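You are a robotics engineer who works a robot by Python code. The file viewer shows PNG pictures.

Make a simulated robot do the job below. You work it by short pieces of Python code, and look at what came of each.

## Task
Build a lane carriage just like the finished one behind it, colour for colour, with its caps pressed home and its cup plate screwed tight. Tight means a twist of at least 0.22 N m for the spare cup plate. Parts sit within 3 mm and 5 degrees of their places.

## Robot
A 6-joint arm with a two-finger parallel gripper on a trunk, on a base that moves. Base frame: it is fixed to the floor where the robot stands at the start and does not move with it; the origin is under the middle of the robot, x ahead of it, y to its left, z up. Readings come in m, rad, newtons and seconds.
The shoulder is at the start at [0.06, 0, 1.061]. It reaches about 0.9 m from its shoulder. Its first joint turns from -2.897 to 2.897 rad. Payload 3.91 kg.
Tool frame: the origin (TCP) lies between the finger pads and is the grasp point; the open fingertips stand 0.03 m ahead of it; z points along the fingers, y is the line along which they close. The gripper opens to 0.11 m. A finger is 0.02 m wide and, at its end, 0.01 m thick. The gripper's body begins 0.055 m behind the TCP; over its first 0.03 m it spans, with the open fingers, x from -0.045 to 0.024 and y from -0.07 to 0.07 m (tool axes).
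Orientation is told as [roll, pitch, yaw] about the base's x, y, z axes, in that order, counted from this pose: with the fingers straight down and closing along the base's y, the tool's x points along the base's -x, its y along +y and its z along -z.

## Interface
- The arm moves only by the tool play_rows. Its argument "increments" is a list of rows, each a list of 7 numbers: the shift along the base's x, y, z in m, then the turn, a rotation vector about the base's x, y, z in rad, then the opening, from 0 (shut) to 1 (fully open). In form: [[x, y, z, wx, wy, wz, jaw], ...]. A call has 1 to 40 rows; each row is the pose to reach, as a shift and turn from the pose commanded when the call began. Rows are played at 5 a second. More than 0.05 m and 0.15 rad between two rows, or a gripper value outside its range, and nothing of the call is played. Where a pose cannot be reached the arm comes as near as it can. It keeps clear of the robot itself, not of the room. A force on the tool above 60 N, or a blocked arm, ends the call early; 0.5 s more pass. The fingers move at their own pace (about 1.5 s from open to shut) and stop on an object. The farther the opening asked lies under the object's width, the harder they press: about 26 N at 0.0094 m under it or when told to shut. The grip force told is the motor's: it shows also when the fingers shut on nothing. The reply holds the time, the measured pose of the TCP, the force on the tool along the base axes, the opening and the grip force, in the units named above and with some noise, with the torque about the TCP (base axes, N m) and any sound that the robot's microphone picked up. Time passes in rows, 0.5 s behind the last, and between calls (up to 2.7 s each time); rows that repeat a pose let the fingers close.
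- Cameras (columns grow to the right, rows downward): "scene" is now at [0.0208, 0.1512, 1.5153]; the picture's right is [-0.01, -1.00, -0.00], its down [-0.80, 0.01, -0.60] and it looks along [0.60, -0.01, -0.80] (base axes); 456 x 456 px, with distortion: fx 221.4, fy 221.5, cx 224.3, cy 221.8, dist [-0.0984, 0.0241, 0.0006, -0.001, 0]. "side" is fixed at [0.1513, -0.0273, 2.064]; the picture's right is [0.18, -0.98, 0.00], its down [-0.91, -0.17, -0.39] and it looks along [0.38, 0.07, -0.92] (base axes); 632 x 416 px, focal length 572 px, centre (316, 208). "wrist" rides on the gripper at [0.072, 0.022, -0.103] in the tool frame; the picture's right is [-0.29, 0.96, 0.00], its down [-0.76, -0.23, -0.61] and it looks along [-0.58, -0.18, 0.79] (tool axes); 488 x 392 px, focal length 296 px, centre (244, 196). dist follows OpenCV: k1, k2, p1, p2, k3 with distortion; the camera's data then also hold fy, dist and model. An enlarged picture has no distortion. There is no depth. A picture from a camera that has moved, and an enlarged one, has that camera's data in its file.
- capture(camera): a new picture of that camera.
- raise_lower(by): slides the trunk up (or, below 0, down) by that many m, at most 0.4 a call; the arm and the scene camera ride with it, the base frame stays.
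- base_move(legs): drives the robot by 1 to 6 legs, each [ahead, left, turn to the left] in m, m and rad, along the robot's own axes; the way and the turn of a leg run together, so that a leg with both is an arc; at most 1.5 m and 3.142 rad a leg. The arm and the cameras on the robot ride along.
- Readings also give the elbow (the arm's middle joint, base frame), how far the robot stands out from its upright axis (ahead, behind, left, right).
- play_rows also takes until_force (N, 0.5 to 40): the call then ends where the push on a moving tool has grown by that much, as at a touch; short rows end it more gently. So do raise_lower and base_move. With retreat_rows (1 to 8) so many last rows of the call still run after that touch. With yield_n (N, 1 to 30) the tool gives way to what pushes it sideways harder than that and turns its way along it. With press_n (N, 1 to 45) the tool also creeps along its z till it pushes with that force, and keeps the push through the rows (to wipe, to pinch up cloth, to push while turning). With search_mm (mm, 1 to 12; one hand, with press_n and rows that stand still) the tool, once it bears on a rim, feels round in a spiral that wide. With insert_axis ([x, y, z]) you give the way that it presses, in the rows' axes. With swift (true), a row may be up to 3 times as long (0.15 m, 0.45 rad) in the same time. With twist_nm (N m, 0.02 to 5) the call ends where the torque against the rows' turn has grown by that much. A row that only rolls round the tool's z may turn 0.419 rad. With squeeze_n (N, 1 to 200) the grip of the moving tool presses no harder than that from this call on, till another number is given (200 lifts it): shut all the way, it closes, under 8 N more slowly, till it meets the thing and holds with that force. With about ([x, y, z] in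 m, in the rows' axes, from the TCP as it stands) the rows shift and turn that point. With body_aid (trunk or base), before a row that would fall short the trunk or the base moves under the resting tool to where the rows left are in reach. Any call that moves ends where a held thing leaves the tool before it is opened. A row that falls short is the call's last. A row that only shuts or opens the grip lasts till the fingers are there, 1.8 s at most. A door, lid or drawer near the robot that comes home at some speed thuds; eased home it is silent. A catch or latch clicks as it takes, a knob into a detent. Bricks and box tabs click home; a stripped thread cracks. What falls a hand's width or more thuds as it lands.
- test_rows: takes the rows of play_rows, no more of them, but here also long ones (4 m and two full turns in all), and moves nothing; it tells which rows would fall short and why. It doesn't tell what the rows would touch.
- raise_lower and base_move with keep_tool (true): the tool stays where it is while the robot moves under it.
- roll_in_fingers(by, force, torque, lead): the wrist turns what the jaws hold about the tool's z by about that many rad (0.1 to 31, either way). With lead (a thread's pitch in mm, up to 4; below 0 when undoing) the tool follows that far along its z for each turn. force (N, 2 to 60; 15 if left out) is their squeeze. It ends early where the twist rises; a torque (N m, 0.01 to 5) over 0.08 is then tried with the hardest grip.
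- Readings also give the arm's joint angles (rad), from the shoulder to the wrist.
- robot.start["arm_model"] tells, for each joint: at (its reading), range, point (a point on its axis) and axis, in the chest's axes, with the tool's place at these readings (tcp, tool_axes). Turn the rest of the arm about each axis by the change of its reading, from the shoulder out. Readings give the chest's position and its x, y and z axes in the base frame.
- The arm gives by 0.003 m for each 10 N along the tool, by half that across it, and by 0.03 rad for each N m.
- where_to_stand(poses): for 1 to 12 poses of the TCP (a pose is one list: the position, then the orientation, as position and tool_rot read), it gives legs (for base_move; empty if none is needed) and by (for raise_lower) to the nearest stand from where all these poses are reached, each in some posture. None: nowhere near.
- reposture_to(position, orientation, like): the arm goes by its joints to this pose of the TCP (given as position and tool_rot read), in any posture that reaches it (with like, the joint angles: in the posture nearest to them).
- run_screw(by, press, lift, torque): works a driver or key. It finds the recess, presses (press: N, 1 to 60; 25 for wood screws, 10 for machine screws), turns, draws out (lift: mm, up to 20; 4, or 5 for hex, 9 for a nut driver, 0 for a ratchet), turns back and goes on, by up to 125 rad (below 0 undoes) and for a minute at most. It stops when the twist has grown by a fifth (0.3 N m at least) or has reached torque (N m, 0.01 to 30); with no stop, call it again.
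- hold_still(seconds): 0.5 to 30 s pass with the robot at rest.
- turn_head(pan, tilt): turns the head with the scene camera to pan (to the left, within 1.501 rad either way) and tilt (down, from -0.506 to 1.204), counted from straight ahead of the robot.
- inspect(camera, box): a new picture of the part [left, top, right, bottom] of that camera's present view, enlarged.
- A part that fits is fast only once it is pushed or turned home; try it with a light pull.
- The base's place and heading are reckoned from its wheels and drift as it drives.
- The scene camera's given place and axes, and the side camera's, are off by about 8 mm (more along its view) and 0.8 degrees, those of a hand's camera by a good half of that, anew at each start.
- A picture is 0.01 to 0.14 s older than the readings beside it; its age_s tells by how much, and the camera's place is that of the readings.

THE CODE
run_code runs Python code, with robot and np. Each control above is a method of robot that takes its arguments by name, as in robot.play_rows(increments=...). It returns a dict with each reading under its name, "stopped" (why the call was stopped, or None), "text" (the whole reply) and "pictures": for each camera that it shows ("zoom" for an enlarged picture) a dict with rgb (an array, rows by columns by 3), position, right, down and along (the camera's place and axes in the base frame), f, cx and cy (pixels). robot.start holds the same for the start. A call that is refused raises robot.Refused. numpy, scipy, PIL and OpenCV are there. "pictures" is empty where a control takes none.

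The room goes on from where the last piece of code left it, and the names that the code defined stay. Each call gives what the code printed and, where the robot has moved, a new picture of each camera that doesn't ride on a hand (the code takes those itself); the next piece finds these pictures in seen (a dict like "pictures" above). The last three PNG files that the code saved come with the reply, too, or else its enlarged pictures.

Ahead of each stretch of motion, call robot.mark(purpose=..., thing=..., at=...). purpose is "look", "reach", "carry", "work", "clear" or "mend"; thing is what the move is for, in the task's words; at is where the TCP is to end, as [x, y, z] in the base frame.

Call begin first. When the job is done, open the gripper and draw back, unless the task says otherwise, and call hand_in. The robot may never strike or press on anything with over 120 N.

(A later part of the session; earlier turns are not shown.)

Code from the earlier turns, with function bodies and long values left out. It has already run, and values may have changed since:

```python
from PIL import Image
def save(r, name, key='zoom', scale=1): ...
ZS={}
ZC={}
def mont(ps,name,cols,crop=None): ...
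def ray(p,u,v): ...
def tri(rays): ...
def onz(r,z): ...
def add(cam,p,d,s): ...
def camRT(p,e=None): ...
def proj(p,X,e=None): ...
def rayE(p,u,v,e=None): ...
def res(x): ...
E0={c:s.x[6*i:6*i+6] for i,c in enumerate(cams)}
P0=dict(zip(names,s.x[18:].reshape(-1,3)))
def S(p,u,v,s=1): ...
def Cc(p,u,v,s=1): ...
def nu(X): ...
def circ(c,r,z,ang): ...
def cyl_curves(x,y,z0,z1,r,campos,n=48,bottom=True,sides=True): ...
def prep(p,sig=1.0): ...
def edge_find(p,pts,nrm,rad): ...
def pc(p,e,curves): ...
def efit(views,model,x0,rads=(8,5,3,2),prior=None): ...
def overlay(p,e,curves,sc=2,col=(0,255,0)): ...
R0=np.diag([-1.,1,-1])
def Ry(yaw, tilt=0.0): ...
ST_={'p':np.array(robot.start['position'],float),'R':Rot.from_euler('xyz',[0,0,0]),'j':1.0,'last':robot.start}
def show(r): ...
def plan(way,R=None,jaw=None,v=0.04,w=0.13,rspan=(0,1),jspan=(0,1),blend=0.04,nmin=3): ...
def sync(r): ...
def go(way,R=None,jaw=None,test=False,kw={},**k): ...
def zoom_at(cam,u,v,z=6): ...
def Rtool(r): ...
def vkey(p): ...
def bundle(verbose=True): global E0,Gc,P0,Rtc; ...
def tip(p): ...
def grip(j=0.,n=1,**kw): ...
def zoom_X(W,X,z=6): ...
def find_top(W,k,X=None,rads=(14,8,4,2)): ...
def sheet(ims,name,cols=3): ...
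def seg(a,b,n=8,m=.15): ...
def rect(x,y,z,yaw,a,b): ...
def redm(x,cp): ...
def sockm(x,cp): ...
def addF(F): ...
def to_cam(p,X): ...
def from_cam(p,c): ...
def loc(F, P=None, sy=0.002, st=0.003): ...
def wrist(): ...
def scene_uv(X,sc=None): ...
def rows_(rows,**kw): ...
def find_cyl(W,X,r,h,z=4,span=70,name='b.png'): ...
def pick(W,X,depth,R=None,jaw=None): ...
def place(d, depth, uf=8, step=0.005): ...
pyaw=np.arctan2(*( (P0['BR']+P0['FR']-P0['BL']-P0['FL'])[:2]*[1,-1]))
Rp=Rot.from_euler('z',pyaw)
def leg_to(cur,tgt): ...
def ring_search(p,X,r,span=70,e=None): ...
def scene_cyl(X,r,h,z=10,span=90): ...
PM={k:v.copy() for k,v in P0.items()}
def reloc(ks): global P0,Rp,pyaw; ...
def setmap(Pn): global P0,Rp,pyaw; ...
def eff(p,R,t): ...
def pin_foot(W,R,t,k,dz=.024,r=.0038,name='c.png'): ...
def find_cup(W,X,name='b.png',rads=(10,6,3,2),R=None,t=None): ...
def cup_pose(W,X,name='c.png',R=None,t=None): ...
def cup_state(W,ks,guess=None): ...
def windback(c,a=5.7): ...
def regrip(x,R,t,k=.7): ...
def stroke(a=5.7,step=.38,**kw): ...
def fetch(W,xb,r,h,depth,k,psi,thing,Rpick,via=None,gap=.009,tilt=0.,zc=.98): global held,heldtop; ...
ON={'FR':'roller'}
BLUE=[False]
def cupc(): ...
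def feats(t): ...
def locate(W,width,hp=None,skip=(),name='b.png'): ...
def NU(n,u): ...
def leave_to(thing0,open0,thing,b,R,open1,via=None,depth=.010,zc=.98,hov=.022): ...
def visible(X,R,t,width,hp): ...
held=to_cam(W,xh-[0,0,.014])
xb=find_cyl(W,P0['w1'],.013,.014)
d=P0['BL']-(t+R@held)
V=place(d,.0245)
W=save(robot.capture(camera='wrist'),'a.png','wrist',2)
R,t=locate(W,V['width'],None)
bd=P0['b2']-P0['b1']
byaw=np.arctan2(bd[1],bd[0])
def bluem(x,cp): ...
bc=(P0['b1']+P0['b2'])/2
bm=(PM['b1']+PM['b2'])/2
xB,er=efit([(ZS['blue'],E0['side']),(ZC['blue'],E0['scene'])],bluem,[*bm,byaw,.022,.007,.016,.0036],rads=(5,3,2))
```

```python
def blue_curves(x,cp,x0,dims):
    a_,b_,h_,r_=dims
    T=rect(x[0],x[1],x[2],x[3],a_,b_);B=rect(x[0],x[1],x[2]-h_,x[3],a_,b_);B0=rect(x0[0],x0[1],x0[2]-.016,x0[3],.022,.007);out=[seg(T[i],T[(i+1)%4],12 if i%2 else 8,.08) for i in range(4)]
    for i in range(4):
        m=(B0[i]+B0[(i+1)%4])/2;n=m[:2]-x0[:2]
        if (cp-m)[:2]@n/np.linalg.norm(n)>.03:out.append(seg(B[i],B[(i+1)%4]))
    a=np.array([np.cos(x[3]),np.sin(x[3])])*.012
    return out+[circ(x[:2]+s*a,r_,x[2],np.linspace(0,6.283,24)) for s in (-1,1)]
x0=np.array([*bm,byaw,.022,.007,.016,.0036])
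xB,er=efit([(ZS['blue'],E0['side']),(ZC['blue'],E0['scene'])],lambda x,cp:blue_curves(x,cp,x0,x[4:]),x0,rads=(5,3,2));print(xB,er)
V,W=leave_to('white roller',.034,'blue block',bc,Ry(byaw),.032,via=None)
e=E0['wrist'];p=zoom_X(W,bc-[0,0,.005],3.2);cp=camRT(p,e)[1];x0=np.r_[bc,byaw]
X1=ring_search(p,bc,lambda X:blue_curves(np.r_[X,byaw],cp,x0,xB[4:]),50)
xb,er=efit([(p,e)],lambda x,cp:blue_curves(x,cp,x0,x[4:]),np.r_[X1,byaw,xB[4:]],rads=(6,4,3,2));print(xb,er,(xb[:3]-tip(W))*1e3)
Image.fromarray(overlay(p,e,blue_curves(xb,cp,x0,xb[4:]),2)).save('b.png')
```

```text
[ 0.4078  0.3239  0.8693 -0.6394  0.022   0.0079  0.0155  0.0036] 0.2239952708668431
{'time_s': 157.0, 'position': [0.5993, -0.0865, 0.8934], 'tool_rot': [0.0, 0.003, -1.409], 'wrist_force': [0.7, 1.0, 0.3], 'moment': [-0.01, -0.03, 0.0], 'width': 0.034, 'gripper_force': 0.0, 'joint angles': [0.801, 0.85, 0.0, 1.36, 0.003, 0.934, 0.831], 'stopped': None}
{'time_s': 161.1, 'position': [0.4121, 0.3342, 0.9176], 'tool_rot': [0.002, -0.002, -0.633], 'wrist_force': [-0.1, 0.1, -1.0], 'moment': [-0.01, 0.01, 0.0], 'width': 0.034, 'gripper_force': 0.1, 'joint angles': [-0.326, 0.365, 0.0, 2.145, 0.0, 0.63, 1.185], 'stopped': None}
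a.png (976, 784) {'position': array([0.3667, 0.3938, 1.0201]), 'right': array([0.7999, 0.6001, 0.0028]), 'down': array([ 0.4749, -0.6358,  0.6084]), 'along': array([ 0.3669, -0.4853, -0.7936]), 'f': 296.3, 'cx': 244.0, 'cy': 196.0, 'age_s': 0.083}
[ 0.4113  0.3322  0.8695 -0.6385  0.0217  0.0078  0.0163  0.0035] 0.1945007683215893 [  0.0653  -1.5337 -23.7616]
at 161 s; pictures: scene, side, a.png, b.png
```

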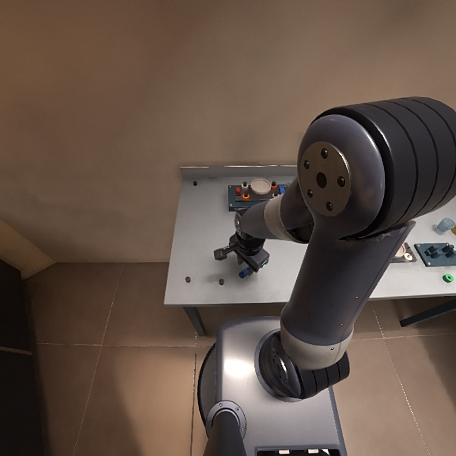

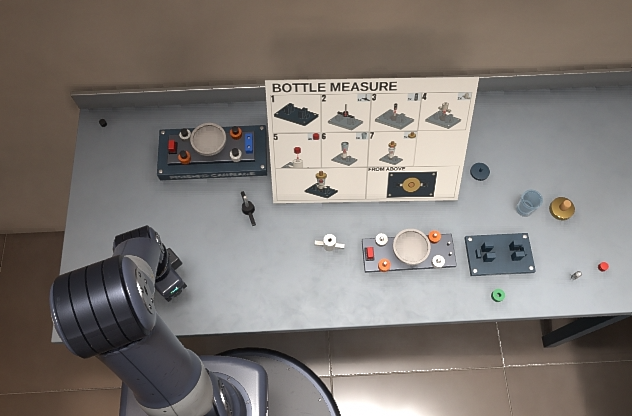

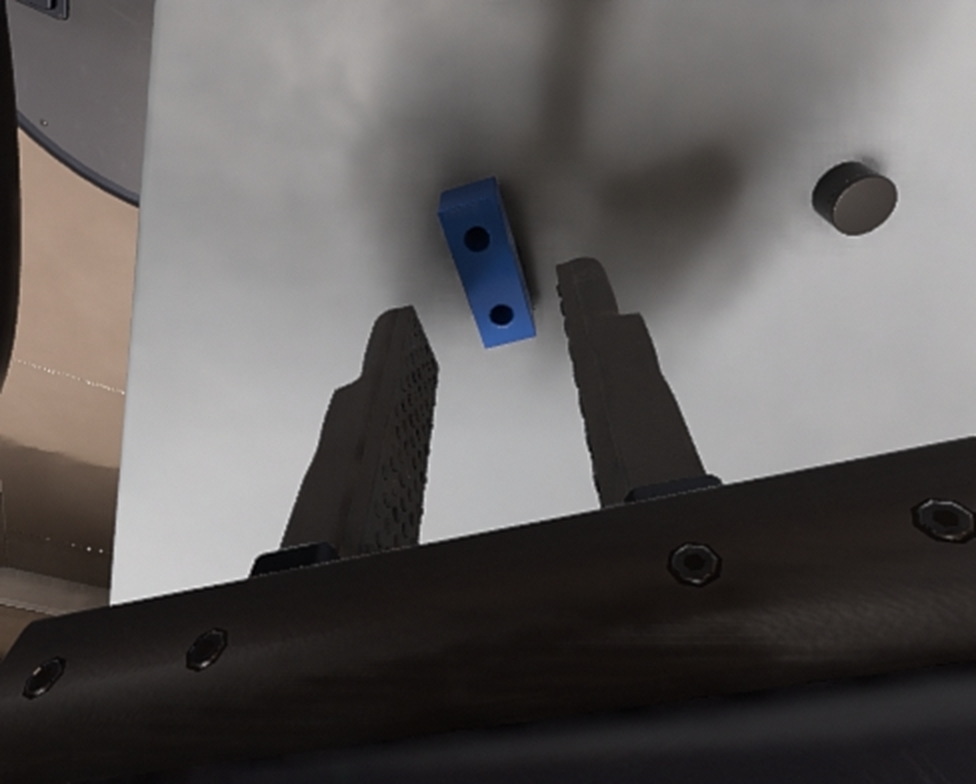

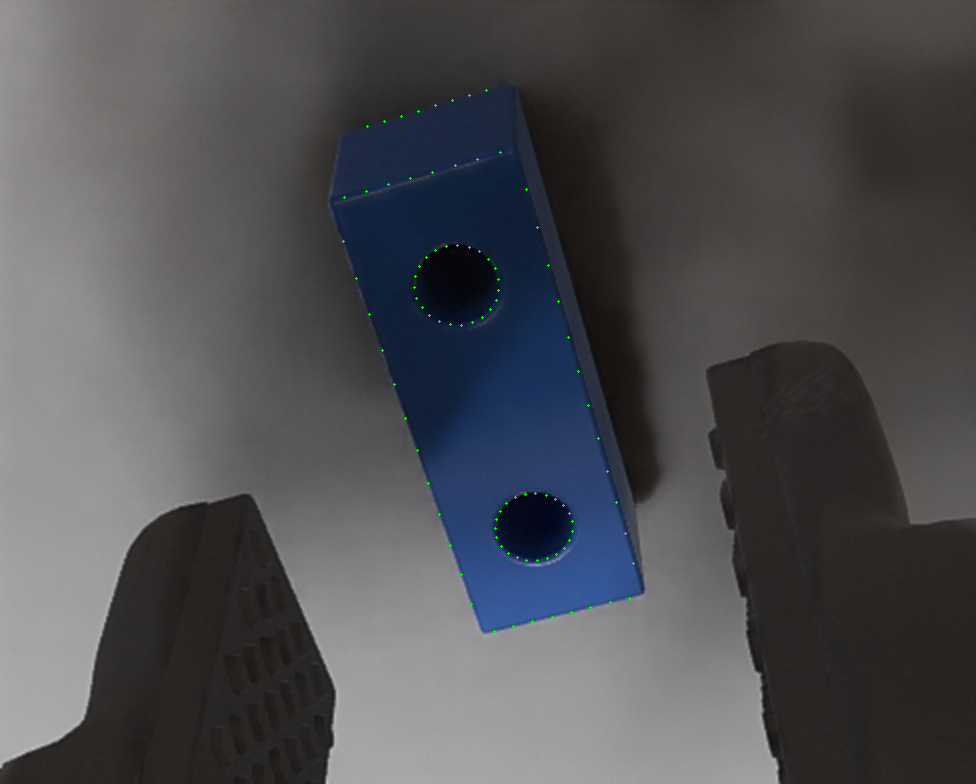

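```python
BD=np.array([.0218,.0079,.0158,.00355])
def find_blue(W,X,yaw,span=20,name='c.png'):
    e=E0['wrist'];p=zoom_X(W,X-[0,0,.007],2.8);cp=camRT(p,e)[1];x0=np.r_[X,yaw]
    def m(x,cp):
        c=blue_curves(x,cp,x0,BD);return [c[0],c[1][:4],c[2][3:],c[3],c[4]]+c[-2:]
    X1=ring_search(p,X,lambda X:m(np.r_[X,yaw],cp),span)
    x,er=efit([(p,e)],m,np.r_[X1,yaw],rads=(5,4,3,2));print('blue',x,er,(x[:3]-tip(W))*1e3)
    Image.fromarray(overlay(p,e,m(x,cp),2)).save(name);return x
V=pick(W,xb[:3],.010,R=Ry(xb[3]))
W=wrist();xh=find_blue(W,tip(W)+[0,0,.01],V['tool_rot'][2])
assert .013<V['width']<.017
held=to_cam(W,xh[:3]-[0,0,.016]);heldtop=to_cam(W,xh[:3])
Rn=Ry(pyaw);o=Rn.as_matrix()@R0@(Rtc.T@(held-Gc)+[0,0,.024]);SP=(P0['SB']+P0['SF'])/2
tg=SP+[0,0,.014]-o+[0,.0003,0]
robot.mark(purpose='carry',thing='blue block',at=(tg-[0,0,.027]).tolist())
p=ST_['p']
V=go([[p[0],p[1],.98],[tg[0],tg[1],.985],tg],Rn,blend=.05,rspan=(.12,.85),v=.048)
W=save(robot.capture(camera='wrist'),'a.png','wrist',2)
xh=find_blue(W,from_cam(W,heldtop),V['tool_rot'][2],span=6)
R,t=locate(W,V['width'],(held,.024,.016));d=SP-(t+R@held);print(Rp.inv().apply(d)*1e3,pyaw)
```

```text
{'time_s': 162.9, 'position': [0.412, 0.3321, 0.8824], 'tool_rot': [0.0, -0.002, -0.643], 'wrist_force': [0.8, 0.0, 0.5], 'moment': [0.0, -0.02, 0.05], 'width': 0.0151, 'gripper_force': 26.1, 'joint angles': [-0.321, 0.482, 0.0, 2.164, 0.0, 0.494, 1.19], 'stopped': None}
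blue [ 0.4095  0.3305  0.8694 -0.6432] 0.26219098449894285 [-0.7577  0.1461 11.4752]
{'time_s': 167.5, 'position': [0.6079, -0.2353, 0.9226], 'tool_rot': [0.003, -0.002, 0.254], 'wrist_force': [0.4, 0.1, 0.3], 'moment': [0.05, 0.02, 0.01], 'width': 0.0151, 'gripper_force': 26.5, 'joint angles': [1.0, 1.042, 0.0, 0.876, 0.002, 1.223, -1.028], 'stopped': None}
a.png (976, 784) {'position': array([ 0.5333, -0.2342,  1.025 ]), 'right': array([0.0409, 0.9992, 0.0027]), 'down': array([ 0.7938, -0.0341,  0.6071]), 'along': array([ 0.6067, -0.0226, -0.7946]), 'f': 296.3, 'cx': 244.0, 'cy': 196.0, 'age_s': 0.091}
blue [ 0.6075 -0.238   0.9092  0.2607] 0.2786009861111914 [-0.3017 -0.3656 11.1494]
loc [-0.04  0.04 -0.62 -0.12 -0.03 -0.17] {'cup': (85, 0.24), 'FR': (40, 0.24), 'BR': (12, 0.28), 'SF': (3, 0.73)}
[ -0.3035   1.7559 -14.1429] 0.2529587580422417
at 168 s; pictures: scene, side, a.png, c.png, b.png
```

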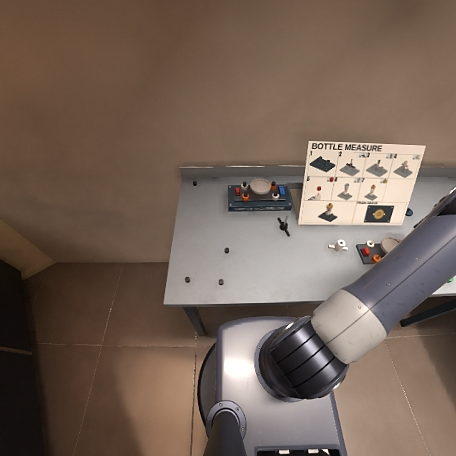

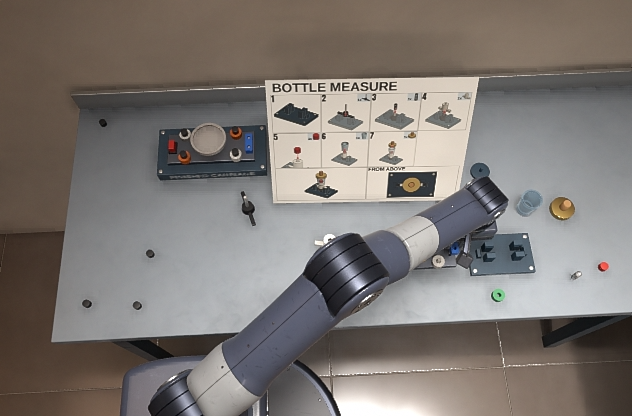

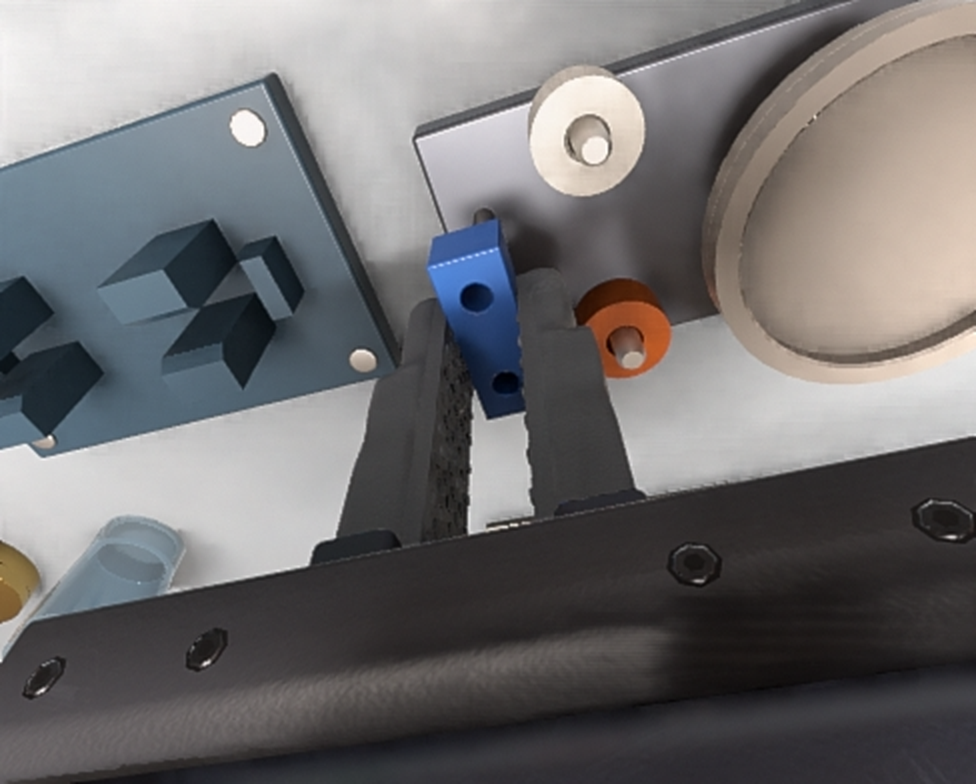

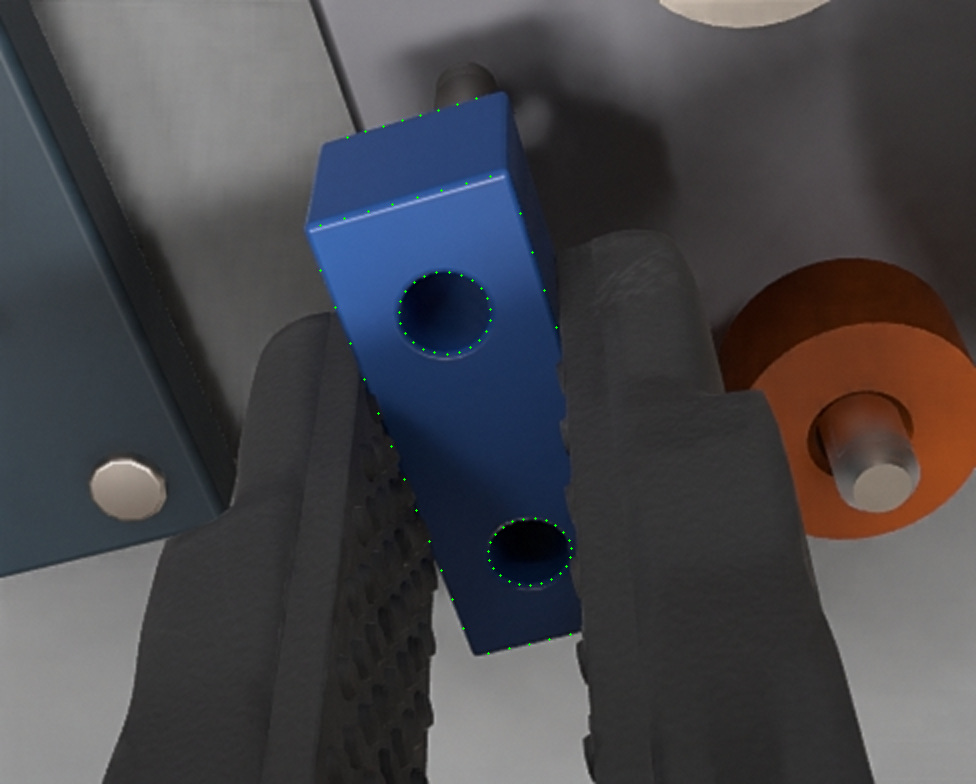

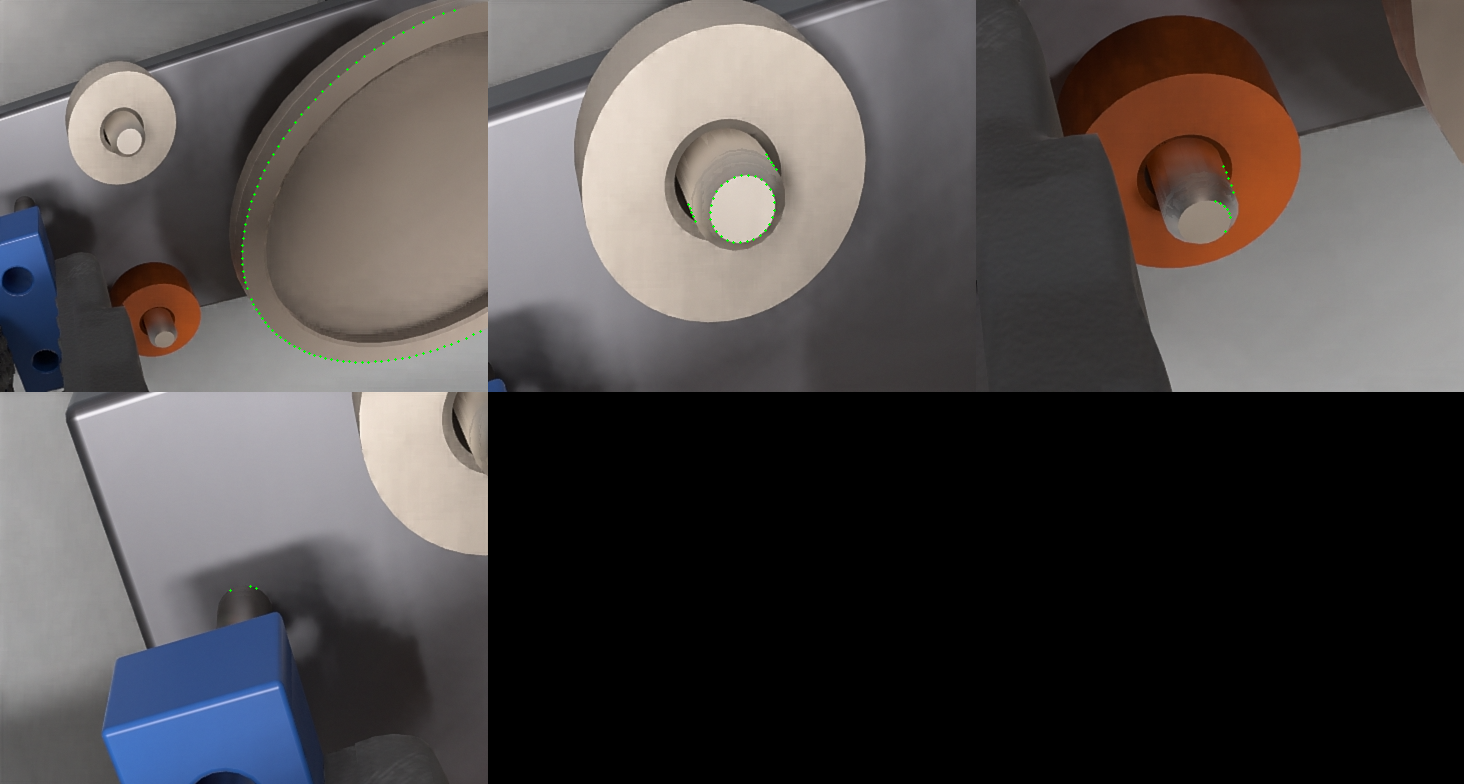

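```python
held=(held+to_cam(W,xh[:3]-[0,0,.016]))/2
d=SP-(t+R@held);print(Rp.inv().apply(d)*1e3)
V=place(d,.0145,step=.004)
W=save(robot.capture(camera='wrist'),'a.png','wrist',2);BLUE[0]=True
R,t=locate(W,V['width'],None);print(Rp.inv().apply(SP-(t+R@held))*1e3)
xh=find_blue(W,from_cam(W,heldtop),V['tool_rot'][2],span=10)
```

```text
[ -0.4636   1.7313 -13.9796]
{'time_s': 169.3, 'position': [0.6064, -0.2323, 0.8945], 'tool_rot': [0.0, 0.0, 0.252], 'wrist_force': [2.1, -2.5, 1.8], 'moment': [-0.12, -0.06, -0.04], 'width': 0.0151, 'gripper_force': 25.7, 'joint angles': [1.0, 1.072, 0.0, 0.909, 0.0, 1.159, -1.028], 'stopped': None}
['head pan, tilt: [-0.014, 0.923]']
a.png (976, 784) {'position': array([ 0.5317, -0.2314,  0.9973]), 'right': array([ 0.0401,  0.9992, -0.0004]), 'down': array([ 0.7937, -0.0315,  0.6075]), 'along': array([ 0.607 , -0.0246, -0.7943]), 'f': 296.3, 'cx': 244.0, 'cy': 196.0, 'age_s': 0.077}
loc [-0.13 -0.54  0.23  0.02 -0.05 -1.01] {'cup': (46, 0.25), 'FR': (40, 0.24)}
[ 0.6743 -0.4544 12.8257]
blue [ 0.6061 -0.2356  0.8811  0.26  ] 0.37450936292858006 [-0.0894 -0.4302 10.7149]
at 169 s; pictures: scene, side, a.png, b.png, c.png
```

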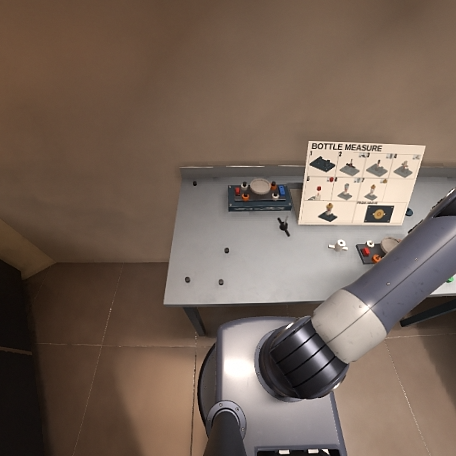

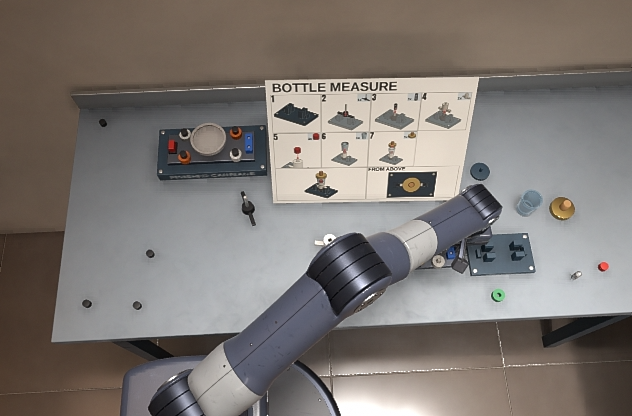

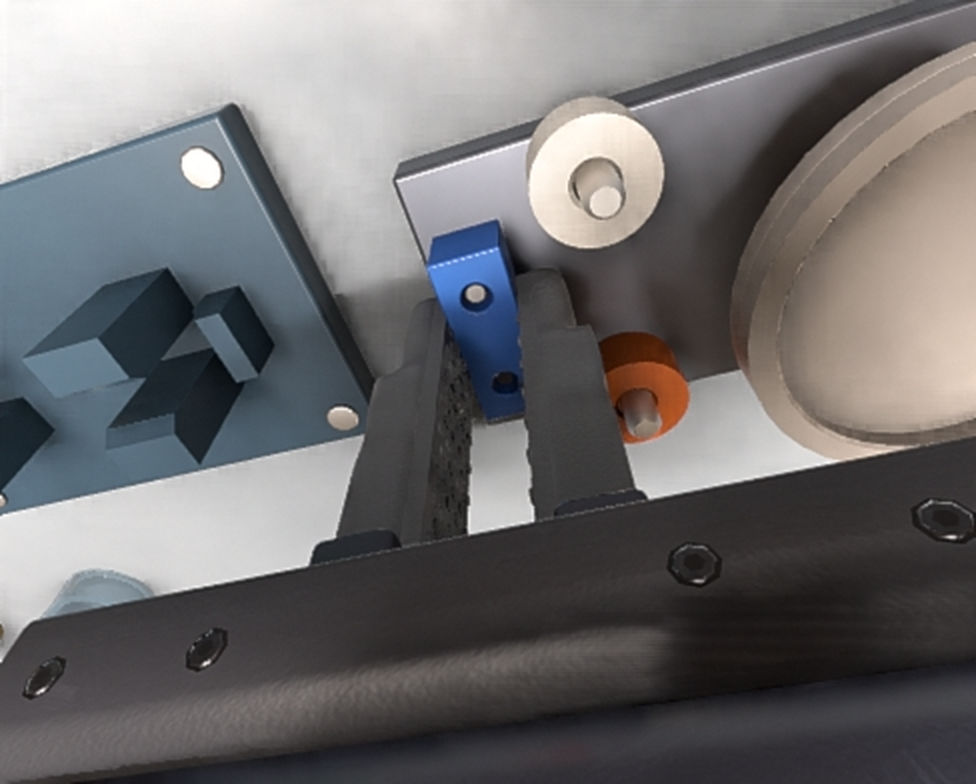

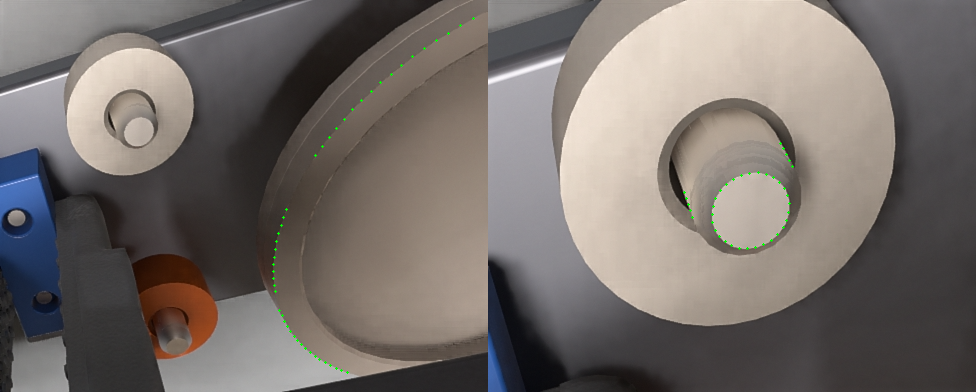

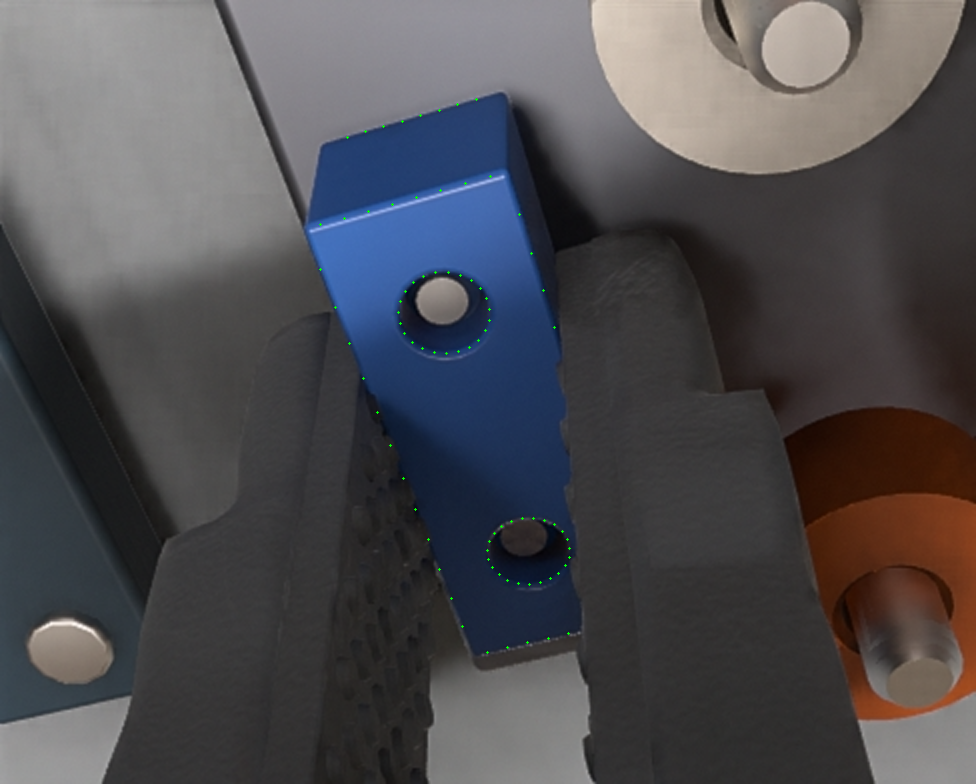

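```python
V,W=leave_to('blue block',.023,'black cap',P0['c1']+[0,0,.0006],Ry(pyaw-np.radians(20)),.032)
RC_=.00793
xb=find_cyl(W,P0['c1']+[0,0,.0006],RC_,.0128,z=5)
```

```text
{'time_s': 170.2, 'position': [0.6059, -0.2318, 0.8938], 'tool_rot': [0.009, 0.003, 0.253], 'wrist_force': [0.1, 0.3, 1.1], 'moment': [0.0, -0.01, 0.03], 'width': 0.0232, 'gripper_force': 0.0, 'joint angles': [1.0, 1.075, 0.0, 0.908, 0.003, 1.164, -1.03], 'stopped': None}
{'time_s': 175.1, 'position': [0.4783, 0.4072, 0.9138], 'tool_rot': [0.003, 0.004, -0.095], 'wrist_force': [0.2, 0.0, 0.4], 'moment': [-0.03, 0.02, -0.02], 'width': 0.032, 'gripper_force': 0.0, 'joint angles': [-0.396, 0.557, 0.0, 1.836, 0.009, 0.749, 0.712], 'stopped': None}
a.png (976, 784) {'position': array([0.4111, 0.434 , 1.017 ]), 'right': array([0.3828, 0.9238, 0.0005]), 'down': array([ 0.7364, -0.3055,  0.6037]), 'along': array([ 0.5578, -0.2307, -0.7972]), 'f': 296.3, 'cx': 244.0, 'cy': 196.0, 'age_s': 0.102}
cyl [0.4788 0.4048 0.8669] d [ 1.0941 -0.579   0.1435] err 0.23 rel tip [ -0.3727  -0.2304 -22.7997]
at 175 s; pictures: scene, side, a.png, b.png
```

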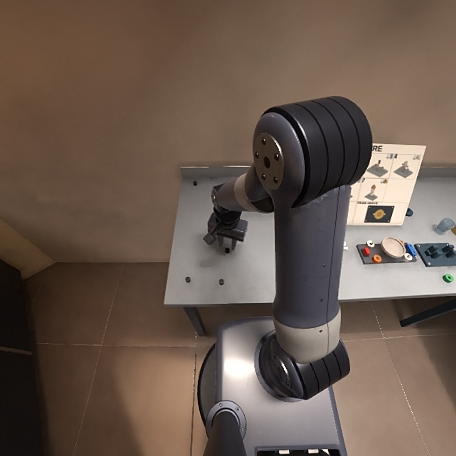

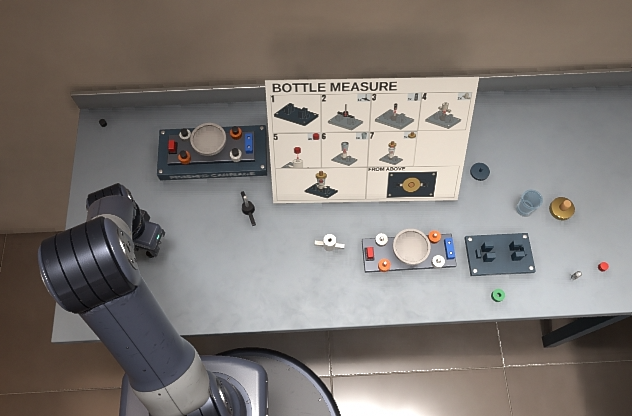

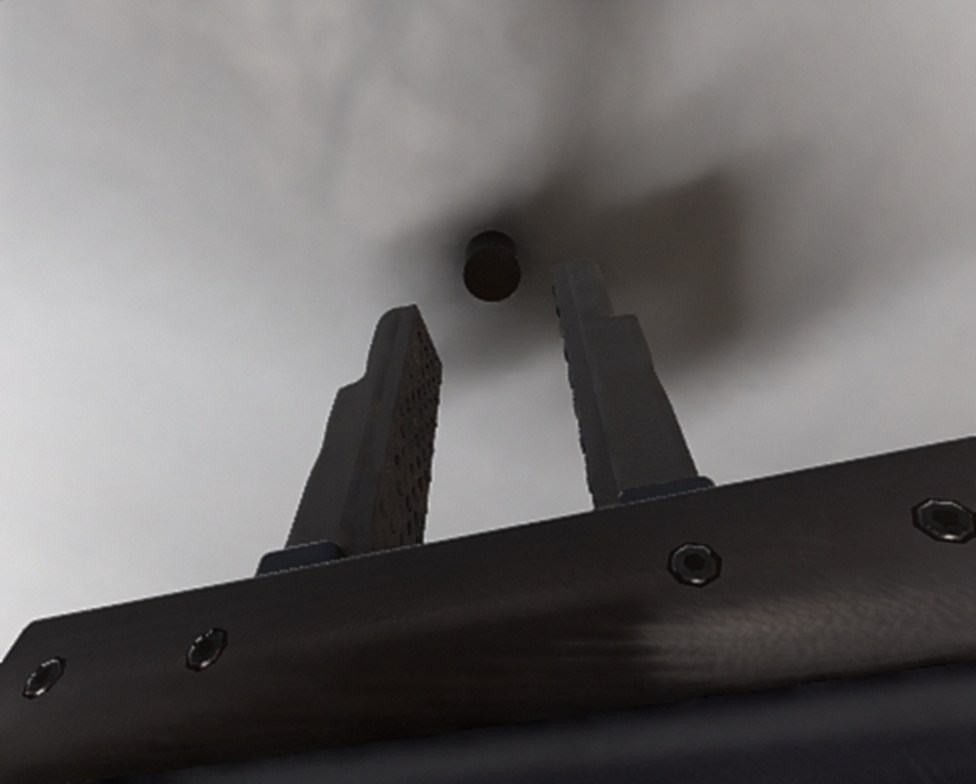

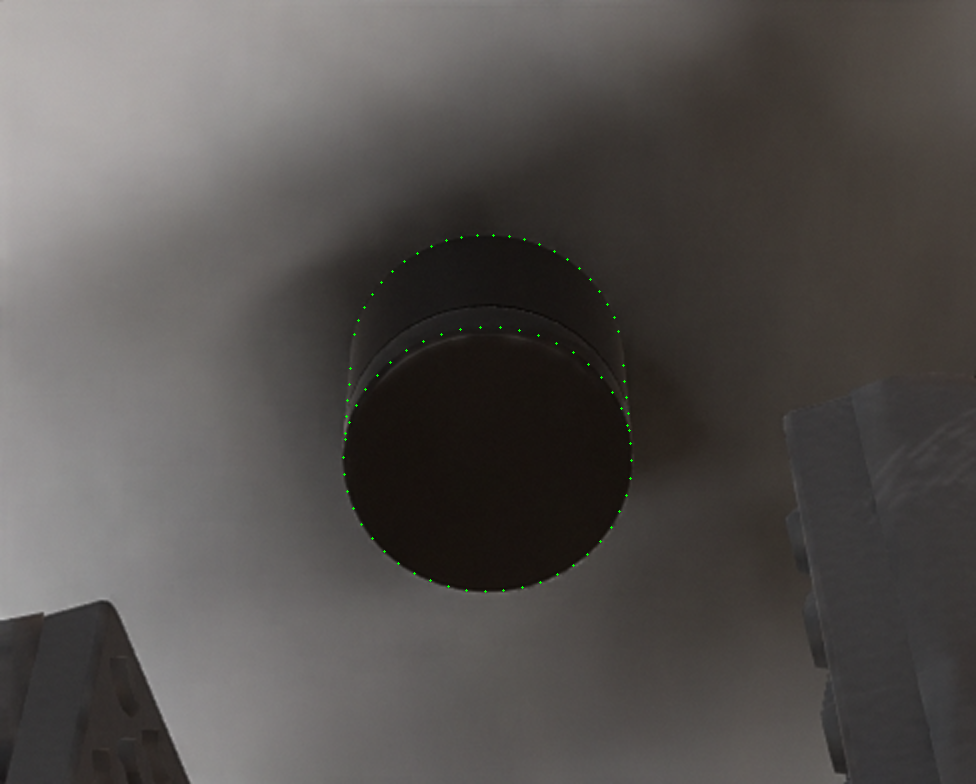

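```python
OFF=np.array([-.0002,.001,.024])
V,W=fetch(W,xb,RC_,.0128,.0085,'BR',-80,'black cap',None,gap=.006)
def find_cap(W,X,name='c.png',span=10):
    e=E0['wrist'];p=zoom_X(W,X-[0,0,.0065],6);R,t=camRT(p,e)
    ydir=R@Rtc[:,1]
    cv0=cyl_curves(X[0],X[1],X[2]-.0128,X[2],RC_,t,n=72)
    # leave out the side that the near finger hides
    keep=[((c-X)@ydir<.0058) for c in cv0]
    def m(x,cp):
        out=[]
        for c,k in zip(cyl_curves(x[0],x[1],x[2]-.0128,x[2],RC_,t,n=72),keep):
            idx=np.where(k)[0]
            out+=[c[g] for g in np.split(idx,np.where(np.diff(idx)>1)[0]+1) if len(g)>2]
        return out
    X1=ring_search(p,X,lambda X:m(X,t),span)
    x,er=efit([(p,e)],m,X1,rads=(6,4,3,2))
    print('cap in tool',Rtc.T@((x-t)@R-Gc)*1e3,'err',round(er,2))
    im=overlay(p,e,m(x,t),2);Image.fromarray((255*(im/255.)**.6).astype(np.uint8)).save(name);return x
print(Rtc.T@(heldtop-Gc)*1e3)
xh=find_cap(W,from_cam(W,heldtop));h2=to_cam(W,xh-[0,0,.0128])
R,t=locate(W,V['width'],(held,.008,.013))
for h in (held,h2):print(Rp.inv().apply(P0['BR']-(t+R@h))*1e3)
```

```text
{'time_s': 177.0, 'position': [0.476, 0.4087, 0.883], 'tool_rot': [0.001, 0.006, -0.096], 'wrist_force': [0.0, 0.5, -0.6], 'moment': [0.01, -0.02, -0.03], 'width': 0.0149, 'gripper_force': 25.7, 'joint angles': [-0.401, 0.634, 0.0, 1.85, 0.007, 0.66, 0.719], 'stopped': None}
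cyl [0.4781 0.4065 0.8659] d [ 1.5257 -0.4779 -0.4966] err 0.29 rel tip [ 1.5257 -0.4779  8.0034]
{'time_s': 181.8, 'position': [0.6257, -0.1975, 0.9231], 'tool_rot': [0.004, 0.004, -1.142], 'wrist_force': [-0.1, -1.4, 0.7], 'moment': [0.03, 0.01, -0.01], 'width': 0.0149, 'gripper_force': 26.3, 'joint angles': [0.935, 1.005, 0.0, 0.941, 0.005, 1.196, 0.429], 'stopped': None}
a.png (976, 784) {'position': array([ 0.6165, -0.1257,  1.0268]), 'right': array([0.9909, 0.1346, 0.0032]), 'down': array([ 0.1055, -0.7908,  0.6028]), 'along': array([ 0.0836, -0.597 , -0.7979]), 'f': 296.3, 'cx': 244.0, 'cy': 196.0, 'age_s': 0.094}
[-1.5319 -0.3157 -8.0103]
cap in tool [-1.4153 -0.1877 -8.348 ] err 0.22
loc [ 0.34 -0.47  0.61  0.22  0.01 -1.26] {'cup': (79, 0.24), 'FR': (36, 0.25)}
[ 0.0018  0.607  -5.5214]
[-0.0606  0.4785 -5.8602]
at 182 s; pictures: scene, side, a.png, c.png, b.png
```

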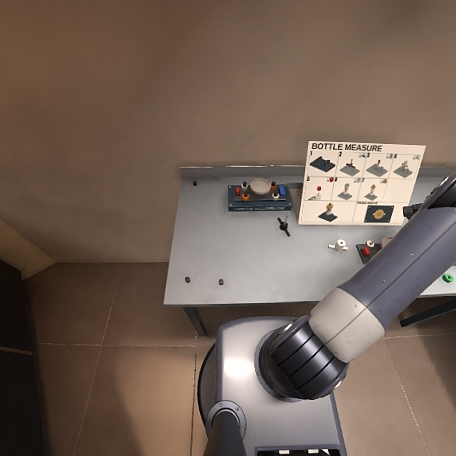

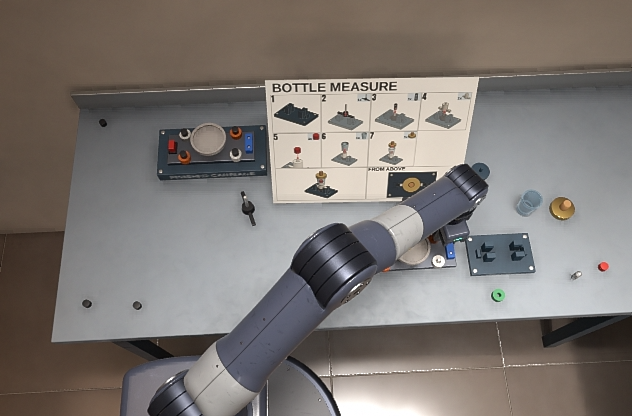

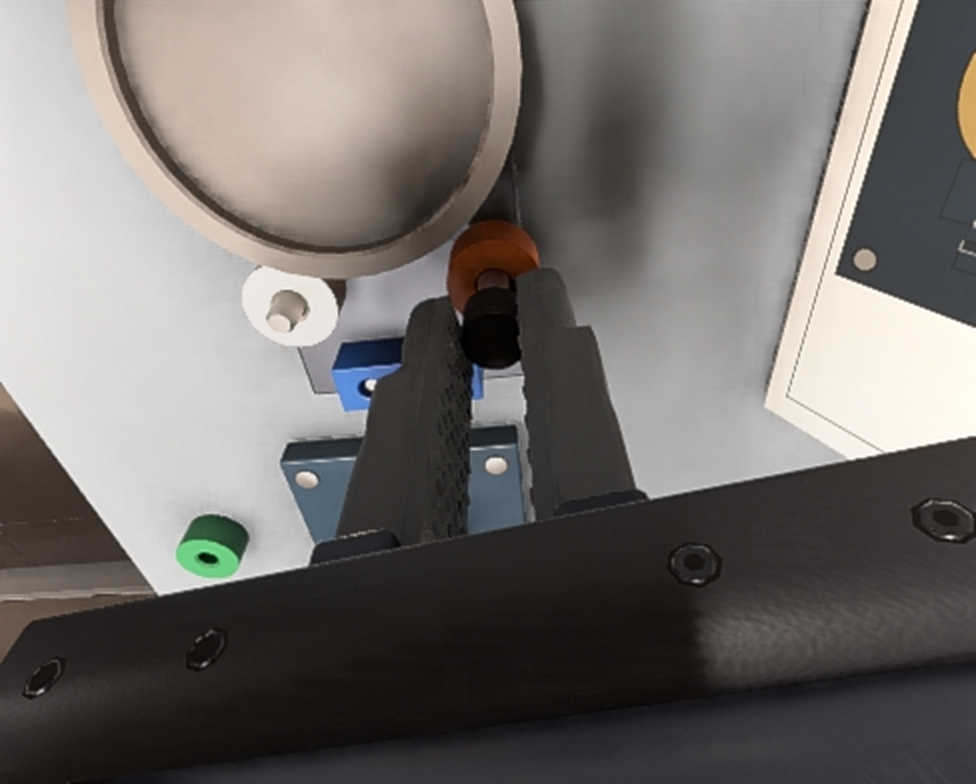

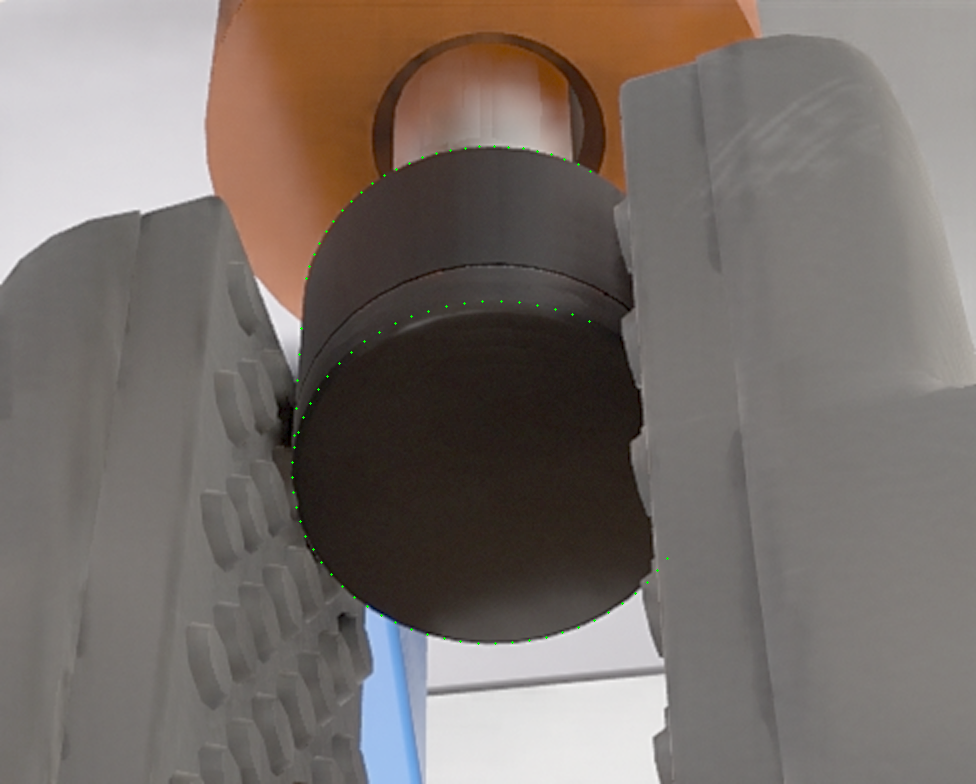

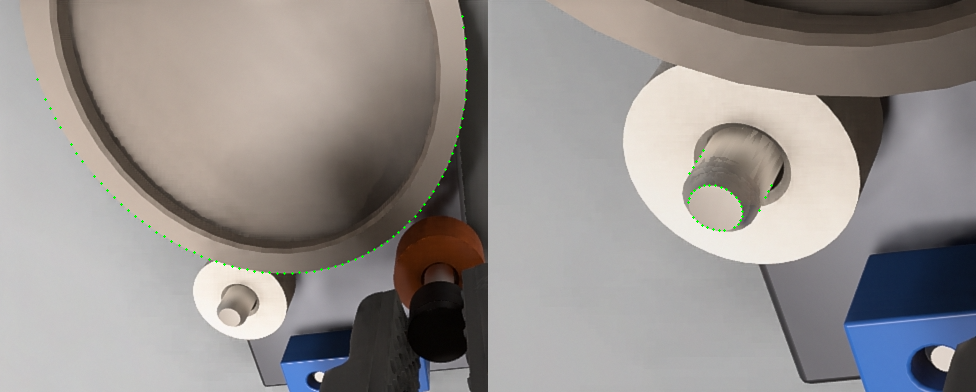

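```python
held=(held+h2)/2
d=P0['BR']-(t+R@held)
V=place(d,.0105,uf=6,step=.002)
def cap_state(k,V):
    W=wrist();xh=find_cap(W,from_cam(W,heldtop),span=30);h=to_cam(W,xh)
    R,t=locate(W,V['width'],(held,.008,.013),skip=(k,));top=t+R@h
    print(k,'cap top above plate',round((top[2]-P0['pFL'][2])*1e3,2),'offset',Rp.inv().apply(P0[k]-top)[:2]*1e3,'by grip-time place',Rp.inv().apply(P0[k]-(t+R@held))*1e3)
    return W,R,t,top
W,R,t,top=cap_state('BR',V)
```

```text
{'time_s': 183.9, 'position': [0.6253, -0.1969, 0.9099], 'tool_rot': [0.004, 0.002, -1.142], 'wrist_force': [0.5, -1.4, 3.1], 'moment': [-0.02, 0.05, -0.02], 'width': 0.0149, 'gripper_force': 26.0, 'joint angles': [0.934, 1.023, 0.0, 0.955, 0.003, 1.164, 0.433], 'stopped': None}
['head pan, tilt: [-0.014, 0.923]']
cap in tool [-1.3645 -0.1876 -8.439 ] err 0.25
loc [ 0.43 -0.69  0.44  0.33 -0.02  0.75] {'cup': (87, 0.25), 'FR': (36, 0.26)}
BR cap top above plate 28.88 offset [-0.1217 -0.9587] by grip-time place [-0.0681 -0.8198  8.102 ]
at 184 s; pictures: scene, side, c.png, b.png
```

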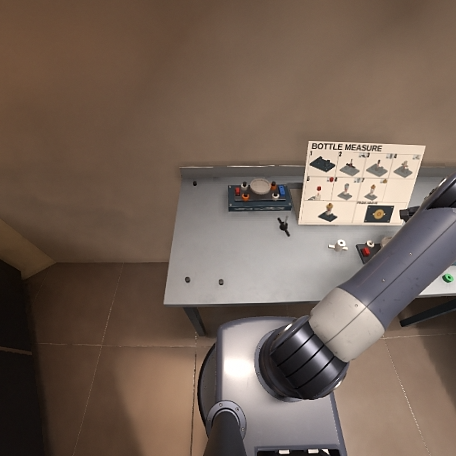

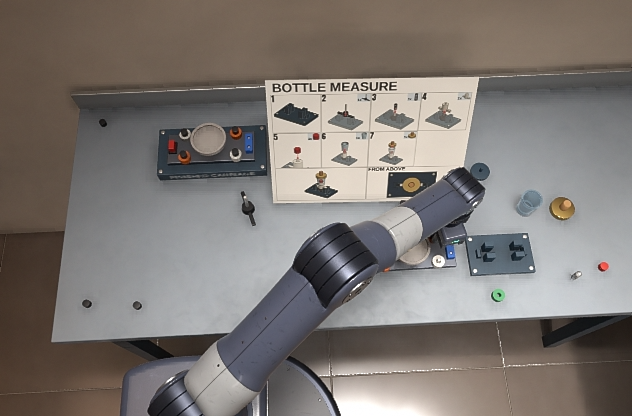

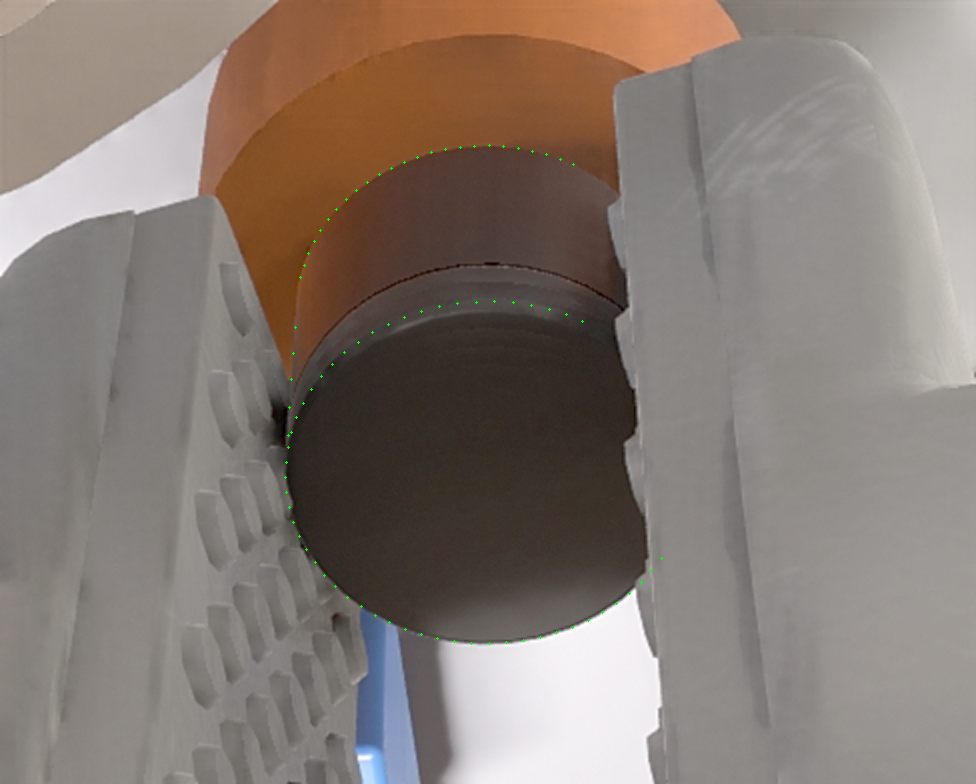

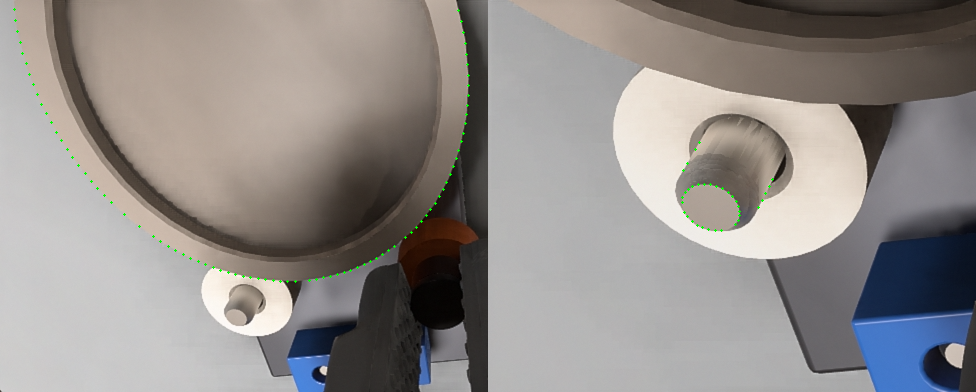

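```python
robot.mark(purpose='work',thing='black cap',at=(ST_['p']-[0,0,.001]).tolist())
V=rows_([[0,0,0]]*6,press_n=25);print(V['text'])
W,R,t,top=cap_state('BR',V)
```

```text
{'time_s': 185.3, 'position': [0.6257, -0.197, 0.9057], 'tool_rot': [0.005, -0.004, -1.141], 'wrist_force': [-2.7, -1.1, 23.4], 'moment': [-0.05, 0.11, 0.04], 'width': 0.0149, 'gripper_force': 25.9, 'joint angles': [0.934, 1.031, 0.0, 0.956, 0.002, 1.148, 0.435], 'stopped': None}
['chest axes: [[0.9746, 0.2238, 0.0005], [-0.2238, 0.9746, -0.0003], [-0.0006, 0.0001, 1.0]]', 'head pan, tilt: [-0.014, 0.923]', 'heard: snap']
time_s: 185.3
position: [0.6257, -0.197, 0.9057]
tool_rot: [0.005, -0.004, -1.141]
wrist_force: [-2.7, -1.1, 23.4]
mean force: [-1.4, -2.04, 17.56]
moment: [-0.05, 0.11, 0.04]
width: 0.0149
gripper_force: 25.9
joint angles: [0.934, 1.031, 0.0, 0.956, 0.002, 1.148, 0.435]
elbow: [0.4005, -0.008, 1.2741]
joints allow a turn about the tool's z of: [2.443, -3.316]
trunk travel left (down, up): [-0.501, 0.089]
robot x, y, heading: [0.1164, 0.1765, 0.221]
stands out: [0.472, 0.296, 0.296, 0.53]
chest position: [0.1166, 0.1741, 1.0609]
chest axes: [[0.9746, 0.2238, 0.0005], [-0.2238, 0.9746, -0.0003], [-0.0006, 0.0001, 1.0]]
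head pan, tilt: [-0.014, 0.923]
heard: snap
cap in tool [ -1.5387  -0.2231 -11.7101] err 0.27
loc [-0.38 -0.91  0.04  0.38 -0.03 -0.1 ] {'cup': (86, 0.25), 'FR': (35, 0.25)}
BR cap top above plate 27.82 offset [ 0.0602 -0.5056] by grip-time place [ 0.0658 -0.4296 12.4392]
at 185 s; pictures: scene, side, c.png, b.png
```

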